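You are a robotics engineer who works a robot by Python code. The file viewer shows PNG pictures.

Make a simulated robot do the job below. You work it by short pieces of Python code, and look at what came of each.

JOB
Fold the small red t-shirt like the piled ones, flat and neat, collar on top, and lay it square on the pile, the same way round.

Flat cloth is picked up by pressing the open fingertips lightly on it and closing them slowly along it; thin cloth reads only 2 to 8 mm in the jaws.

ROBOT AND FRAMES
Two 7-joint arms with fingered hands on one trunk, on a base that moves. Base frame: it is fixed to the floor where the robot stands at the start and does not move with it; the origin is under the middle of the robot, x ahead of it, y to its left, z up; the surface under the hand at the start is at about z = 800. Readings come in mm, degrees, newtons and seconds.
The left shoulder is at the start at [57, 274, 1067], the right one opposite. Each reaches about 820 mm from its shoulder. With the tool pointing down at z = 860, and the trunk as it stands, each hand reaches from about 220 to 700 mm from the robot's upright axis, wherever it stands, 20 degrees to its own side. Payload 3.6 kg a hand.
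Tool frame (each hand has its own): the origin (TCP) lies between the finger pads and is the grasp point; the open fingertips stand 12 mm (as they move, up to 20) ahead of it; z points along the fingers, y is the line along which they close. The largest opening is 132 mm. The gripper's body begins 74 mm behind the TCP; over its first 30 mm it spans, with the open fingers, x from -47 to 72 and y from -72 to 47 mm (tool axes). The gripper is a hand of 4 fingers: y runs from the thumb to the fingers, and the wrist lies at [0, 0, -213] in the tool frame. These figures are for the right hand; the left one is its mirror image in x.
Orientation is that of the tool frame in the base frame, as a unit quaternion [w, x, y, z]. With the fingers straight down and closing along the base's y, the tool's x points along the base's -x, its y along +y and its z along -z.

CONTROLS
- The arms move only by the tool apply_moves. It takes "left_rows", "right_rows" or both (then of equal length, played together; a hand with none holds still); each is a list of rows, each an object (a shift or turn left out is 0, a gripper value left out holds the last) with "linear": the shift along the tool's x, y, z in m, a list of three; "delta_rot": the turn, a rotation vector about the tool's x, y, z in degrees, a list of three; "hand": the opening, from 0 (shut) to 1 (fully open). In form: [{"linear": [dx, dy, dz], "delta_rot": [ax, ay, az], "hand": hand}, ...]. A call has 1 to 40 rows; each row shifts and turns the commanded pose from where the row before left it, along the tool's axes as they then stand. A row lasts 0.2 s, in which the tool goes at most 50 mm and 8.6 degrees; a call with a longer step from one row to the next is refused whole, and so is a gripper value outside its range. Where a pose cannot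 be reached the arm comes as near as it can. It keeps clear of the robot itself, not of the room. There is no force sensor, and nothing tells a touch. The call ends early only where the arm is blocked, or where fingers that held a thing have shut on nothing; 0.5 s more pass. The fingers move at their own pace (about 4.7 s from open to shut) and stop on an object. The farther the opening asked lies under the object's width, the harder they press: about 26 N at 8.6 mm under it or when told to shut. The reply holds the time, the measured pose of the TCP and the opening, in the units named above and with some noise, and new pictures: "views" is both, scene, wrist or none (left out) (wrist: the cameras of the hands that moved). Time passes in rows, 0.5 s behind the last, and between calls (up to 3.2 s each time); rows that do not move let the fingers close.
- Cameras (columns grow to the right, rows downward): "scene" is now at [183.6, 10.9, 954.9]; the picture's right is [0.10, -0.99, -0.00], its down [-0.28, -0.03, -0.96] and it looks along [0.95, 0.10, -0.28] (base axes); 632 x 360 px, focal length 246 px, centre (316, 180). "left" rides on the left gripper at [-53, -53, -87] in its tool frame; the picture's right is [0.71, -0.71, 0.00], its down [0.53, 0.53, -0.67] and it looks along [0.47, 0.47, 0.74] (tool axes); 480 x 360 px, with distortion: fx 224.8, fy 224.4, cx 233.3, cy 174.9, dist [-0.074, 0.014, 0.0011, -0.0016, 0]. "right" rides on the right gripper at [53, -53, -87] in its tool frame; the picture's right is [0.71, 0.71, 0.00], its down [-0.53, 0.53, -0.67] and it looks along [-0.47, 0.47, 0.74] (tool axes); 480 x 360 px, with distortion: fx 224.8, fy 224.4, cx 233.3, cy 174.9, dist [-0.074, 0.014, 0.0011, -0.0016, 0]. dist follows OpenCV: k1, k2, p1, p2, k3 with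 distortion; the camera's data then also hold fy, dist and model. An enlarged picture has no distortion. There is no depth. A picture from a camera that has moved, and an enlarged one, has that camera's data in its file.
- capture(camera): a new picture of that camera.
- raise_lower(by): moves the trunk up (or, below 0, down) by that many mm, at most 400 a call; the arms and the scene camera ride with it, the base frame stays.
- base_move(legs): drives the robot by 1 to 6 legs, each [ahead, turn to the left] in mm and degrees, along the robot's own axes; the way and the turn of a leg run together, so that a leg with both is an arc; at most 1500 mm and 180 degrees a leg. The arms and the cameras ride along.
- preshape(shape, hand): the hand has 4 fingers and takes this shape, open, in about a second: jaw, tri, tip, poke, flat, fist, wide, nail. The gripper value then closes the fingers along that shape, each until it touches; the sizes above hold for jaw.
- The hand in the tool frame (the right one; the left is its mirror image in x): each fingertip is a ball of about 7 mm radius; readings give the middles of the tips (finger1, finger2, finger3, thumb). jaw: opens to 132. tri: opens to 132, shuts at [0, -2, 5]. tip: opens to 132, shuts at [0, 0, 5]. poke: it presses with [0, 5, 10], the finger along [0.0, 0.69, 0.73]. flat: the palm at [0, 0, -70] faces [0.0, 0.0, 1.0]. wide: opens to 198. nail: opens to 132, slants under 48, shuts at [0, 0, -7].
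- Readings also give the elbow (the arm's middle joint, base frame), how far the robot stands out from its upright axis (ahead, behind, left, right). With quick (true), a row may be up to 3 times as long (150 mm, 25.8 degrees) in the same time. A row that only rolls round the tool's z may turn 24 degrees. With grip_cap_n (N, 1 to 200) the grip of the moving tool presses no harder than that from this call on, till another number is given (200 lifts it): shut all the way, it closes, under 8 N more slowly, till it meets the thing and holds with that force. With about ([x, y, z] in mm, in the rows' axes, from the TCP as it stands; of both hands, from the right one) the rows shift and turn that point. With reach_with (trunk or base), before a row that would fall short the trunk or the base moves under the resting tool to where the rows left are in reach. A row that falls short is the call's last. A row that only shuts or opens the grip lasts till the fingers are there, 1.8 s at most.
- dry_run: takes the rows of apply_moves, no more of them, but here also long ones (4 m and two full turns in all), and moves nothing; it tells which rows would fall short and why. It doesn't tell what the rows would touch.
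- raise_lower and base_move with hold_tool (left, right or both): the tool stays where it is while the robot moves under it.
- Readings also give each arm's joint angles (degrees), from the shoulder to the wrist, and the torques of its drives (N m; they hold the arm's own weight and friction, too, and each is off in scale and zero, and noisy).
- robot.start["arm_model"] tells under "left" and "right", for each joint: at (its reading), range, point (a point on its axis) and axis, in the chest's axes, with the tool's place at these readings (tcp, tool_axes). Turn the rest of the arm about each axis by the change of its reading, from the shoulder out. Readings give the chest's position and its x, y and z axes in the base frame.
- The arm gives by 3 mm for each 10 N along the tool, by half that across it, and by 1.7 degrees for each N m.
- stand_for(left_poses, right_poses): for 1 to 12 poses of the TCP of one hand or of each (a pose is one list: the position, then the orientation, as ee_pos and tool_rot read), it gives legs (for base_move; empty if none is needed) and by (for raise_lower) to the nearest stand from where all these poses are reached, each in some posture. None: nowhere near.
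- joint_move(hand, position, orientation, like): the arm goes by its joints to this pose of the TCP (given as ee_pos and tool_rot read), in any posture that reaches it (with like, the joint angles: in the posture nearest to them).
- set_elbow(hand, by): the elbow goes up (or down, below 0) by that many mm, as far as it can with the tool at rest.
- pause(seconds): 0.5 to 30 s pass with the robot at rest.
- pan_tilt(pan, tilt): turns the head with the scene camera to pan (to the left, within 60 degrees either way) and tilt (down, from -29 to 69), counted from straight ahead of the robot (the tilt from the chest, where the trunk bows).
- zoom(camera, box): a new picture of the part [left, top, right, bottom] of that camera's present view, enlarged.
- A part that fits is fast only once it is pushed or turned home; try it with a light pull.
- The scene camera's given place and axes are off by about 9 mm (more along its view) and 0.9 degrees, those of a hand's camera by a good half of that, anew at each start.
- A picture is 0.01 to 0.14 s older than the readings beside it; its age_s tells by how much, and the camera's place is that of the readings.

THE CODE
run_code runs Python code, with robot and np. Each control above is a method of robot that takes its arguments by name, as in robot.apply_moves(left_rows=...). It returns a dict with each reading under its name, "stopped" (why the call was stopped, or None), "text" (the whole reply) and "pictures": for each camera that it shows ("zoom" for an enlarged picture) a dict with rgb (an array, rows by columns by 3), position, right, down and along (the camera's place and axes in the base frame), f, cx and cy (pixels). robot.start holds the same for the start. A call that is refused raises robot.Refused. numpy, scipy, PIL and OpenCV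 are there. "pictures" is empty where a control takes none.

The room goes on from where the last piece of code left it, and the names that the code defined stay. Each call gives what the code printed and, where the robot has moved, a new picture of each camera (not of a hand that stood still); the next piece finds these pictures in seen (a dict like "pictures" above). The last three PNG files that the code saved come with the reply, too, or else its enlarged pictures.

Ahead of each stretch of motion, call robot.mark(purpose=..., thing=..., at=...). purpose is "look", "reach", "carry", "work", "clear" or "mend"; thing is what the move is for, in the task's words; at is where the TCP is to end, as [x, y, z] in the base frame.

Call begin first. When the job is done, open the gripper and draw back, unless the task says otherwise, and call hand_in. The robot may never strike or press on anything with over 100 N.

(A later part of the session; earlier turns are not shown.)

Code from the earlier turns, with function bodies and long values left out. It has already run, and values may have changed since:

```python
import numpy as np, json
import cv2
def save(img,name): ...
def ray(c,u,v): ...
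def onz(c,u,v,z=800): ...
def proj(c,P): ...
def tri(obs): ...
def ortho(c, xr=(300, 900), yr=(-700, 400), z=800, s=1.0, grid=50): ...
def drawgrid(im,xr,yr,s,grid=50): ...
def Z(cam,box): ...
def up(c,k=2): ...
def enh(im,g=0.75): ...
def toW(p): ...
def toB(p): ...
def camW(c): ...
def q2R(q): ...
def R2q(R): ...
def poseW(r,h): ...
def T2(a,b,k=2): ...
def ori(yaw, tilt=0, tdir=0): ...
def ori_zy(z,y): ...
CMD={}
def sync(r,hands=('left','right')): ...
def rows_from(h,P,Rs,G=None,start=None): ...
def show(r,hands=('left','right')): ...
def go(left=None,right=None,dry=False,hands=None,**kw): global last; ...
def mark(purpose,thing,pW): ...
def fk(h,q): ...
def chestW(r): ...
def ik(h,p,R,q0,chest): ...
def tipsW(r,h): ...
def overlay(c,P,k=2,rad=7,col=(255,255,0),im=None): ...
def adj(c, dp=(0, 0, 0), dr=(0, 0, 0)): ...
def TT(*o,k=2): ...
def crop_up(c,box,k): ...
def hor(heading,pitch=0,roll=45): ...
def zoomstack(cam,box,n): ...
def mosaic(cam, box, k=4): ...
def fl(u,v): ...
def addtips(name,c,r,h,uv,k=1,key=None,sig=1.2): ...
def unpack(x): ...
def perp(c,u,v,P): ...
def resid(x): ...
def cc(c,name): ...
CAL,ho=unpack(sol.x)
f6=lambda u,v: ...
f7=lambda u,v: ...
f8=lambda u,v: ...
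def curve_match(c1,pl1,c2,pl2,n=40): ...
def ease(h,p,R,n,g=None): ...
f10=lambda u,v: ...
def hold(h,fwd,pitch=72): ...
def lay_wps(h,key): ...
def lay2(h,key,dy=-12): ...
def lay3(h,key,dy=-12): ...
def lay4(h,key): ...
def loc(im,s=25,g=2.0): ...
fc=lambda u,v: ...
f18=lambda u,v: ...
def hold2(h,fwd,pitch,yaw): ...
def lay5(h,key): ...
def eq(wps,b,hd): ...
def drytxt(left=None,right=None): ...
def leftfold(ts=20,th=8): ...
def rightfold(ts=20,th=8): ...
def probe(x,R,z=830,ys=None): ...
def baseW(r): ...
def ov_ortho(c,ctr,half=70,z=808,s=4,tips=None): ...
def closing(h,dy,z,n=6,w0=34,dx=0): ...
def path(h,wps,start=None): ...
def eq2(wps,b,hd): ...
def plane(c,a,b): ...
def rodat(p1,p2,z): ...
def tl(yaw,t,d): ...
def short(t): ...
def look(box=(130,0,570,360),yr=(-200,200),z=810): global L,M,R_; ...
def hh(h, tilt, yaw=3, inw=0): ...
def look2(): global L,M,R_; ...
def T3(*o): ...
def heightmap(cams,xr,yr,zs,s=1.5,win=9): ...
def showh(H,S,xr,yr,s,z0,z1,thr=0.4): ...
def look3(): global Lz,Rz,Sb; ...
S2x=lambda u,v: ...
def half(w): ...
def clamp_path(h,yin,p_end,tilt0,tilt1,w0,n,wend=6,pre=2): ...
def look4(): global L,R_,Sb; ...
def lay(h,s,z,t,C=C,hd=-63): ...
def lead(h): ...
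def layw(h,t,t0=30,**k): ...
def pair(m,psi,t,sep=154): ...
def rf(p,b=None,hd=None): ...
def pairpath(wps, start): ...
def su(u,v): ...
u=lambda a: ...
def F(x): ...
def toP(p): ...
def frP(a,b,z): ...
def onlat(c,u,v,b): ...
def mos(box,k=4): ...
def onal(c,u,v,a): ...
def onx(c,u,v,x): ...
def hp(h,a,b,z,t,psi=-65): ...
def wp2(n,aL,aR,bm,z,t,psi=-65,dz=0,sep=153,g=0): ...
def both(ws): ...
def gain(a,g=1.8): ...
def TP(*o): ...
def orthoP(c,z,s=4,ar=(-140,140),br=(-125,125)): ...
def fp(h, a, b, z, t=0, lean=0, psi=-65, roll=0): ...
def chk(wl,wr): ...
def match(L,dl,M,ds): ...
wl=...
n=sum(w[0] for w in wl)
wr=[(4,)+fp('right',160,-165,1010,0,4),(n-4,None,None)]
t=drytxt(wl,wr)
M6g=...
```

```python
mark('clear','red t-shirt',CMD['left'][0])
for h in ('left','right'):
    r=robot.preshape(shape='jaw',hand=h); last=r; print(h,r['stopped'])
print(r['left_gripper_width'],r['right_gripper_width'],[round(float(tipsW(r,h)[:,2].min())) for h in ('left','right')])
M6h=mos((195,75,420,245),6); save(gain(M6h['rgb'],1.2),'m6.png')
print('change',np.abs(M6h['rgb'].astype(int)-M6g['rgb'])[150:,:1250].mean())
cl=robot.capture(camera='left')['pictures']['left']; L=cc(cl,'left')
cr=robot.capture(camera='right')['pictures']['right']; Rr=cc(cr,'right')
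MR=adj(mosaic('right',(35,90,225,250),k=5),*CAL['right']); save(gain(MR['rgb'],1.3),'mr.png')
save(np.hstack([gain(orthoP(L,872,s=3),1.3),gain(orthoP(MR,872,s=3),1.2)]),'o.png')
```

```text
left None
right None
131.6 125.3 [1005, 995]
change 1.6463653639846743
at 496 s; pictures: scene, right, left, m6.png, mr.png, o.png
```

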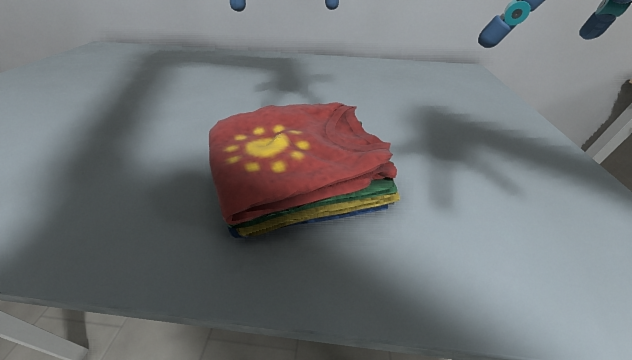

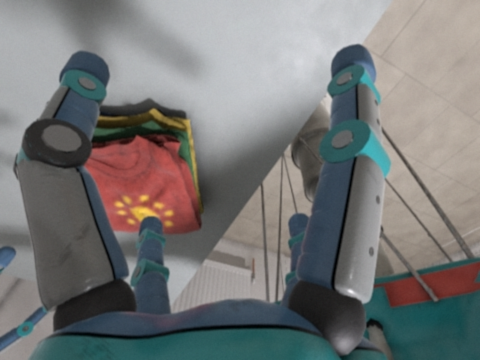

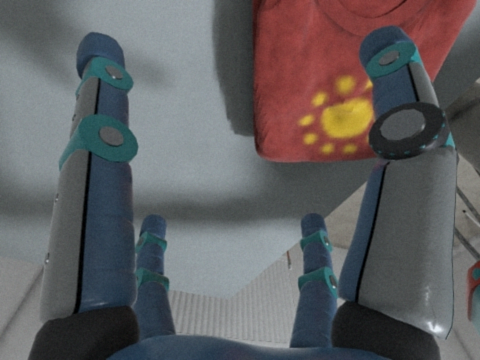

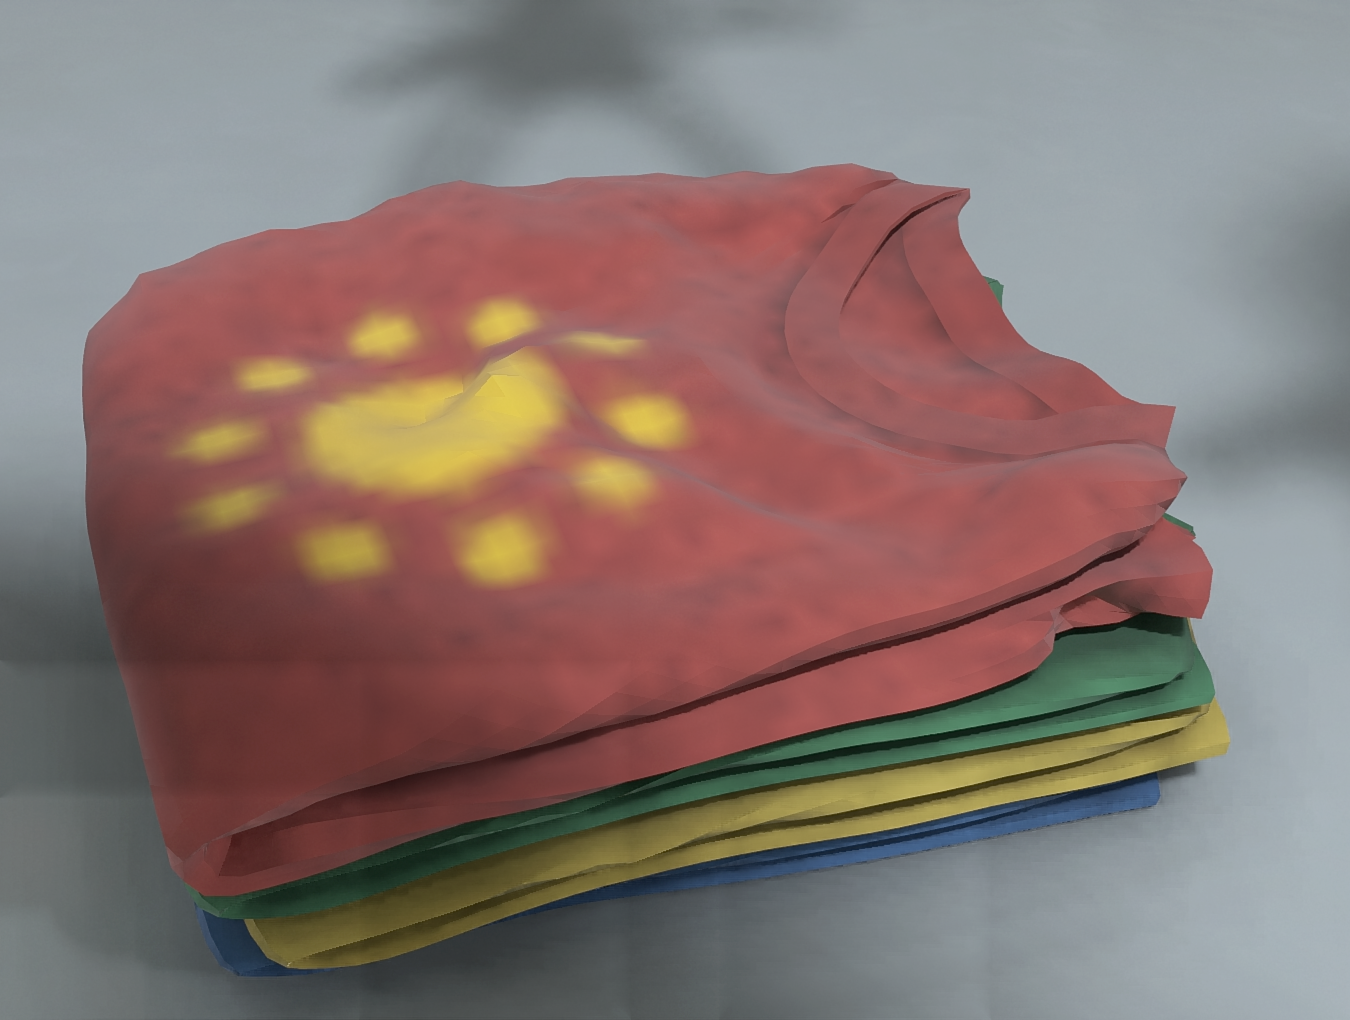

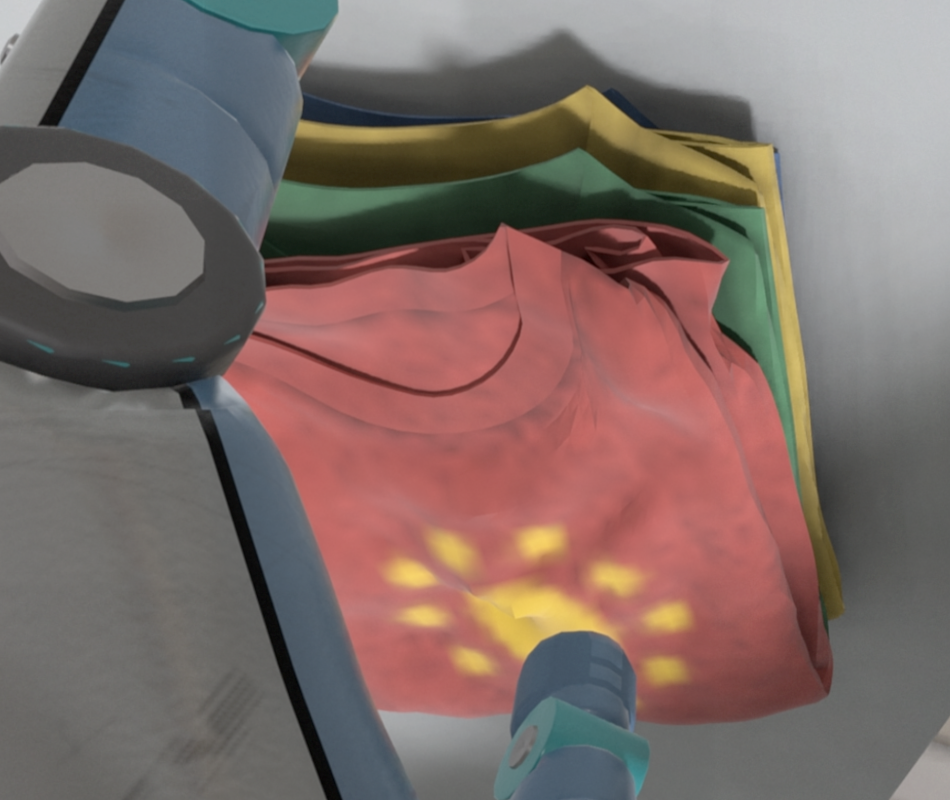

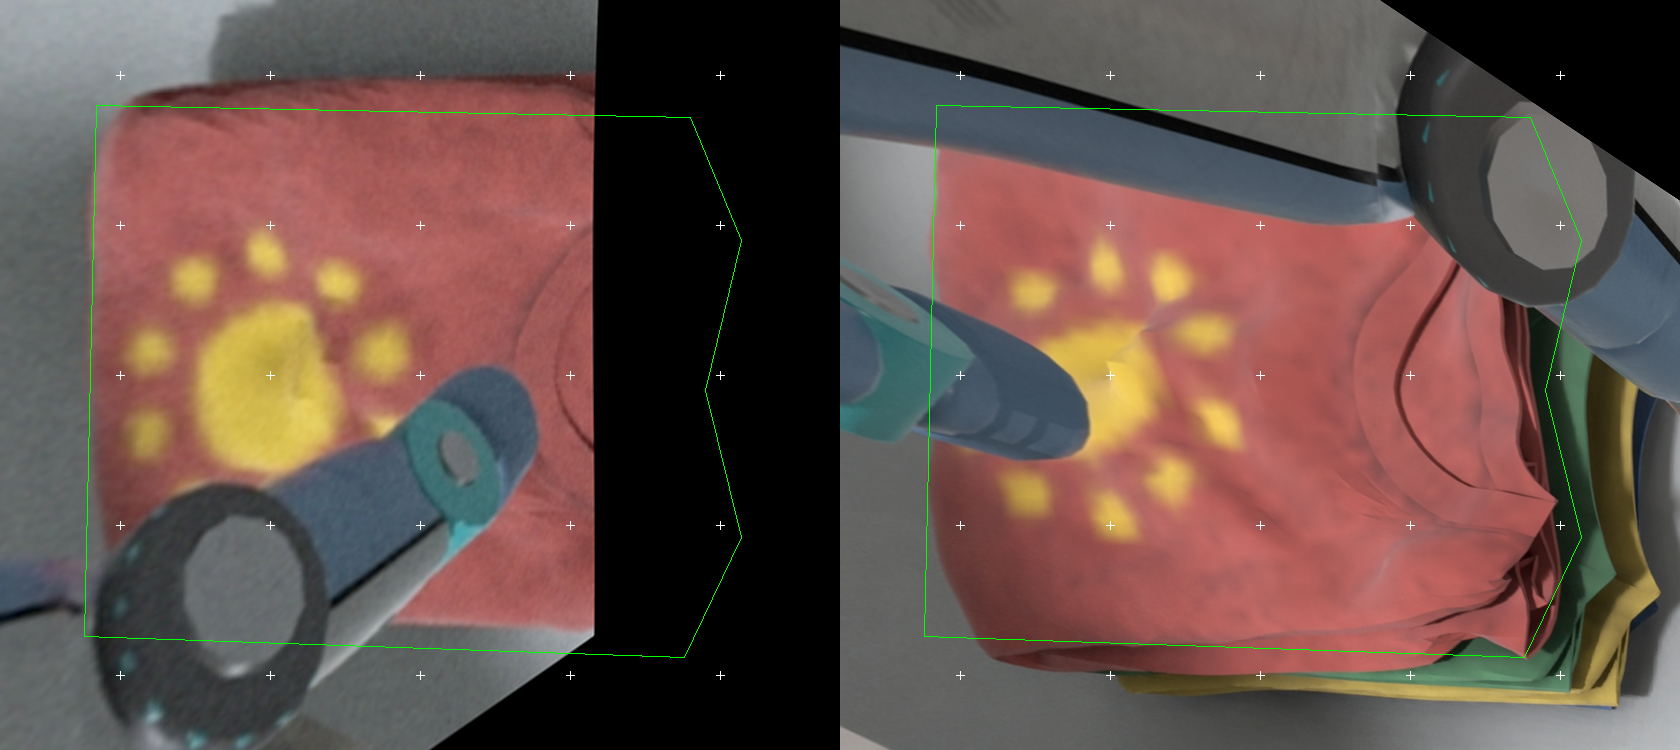

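Request:
hand_in()

```text
Handed in.
```

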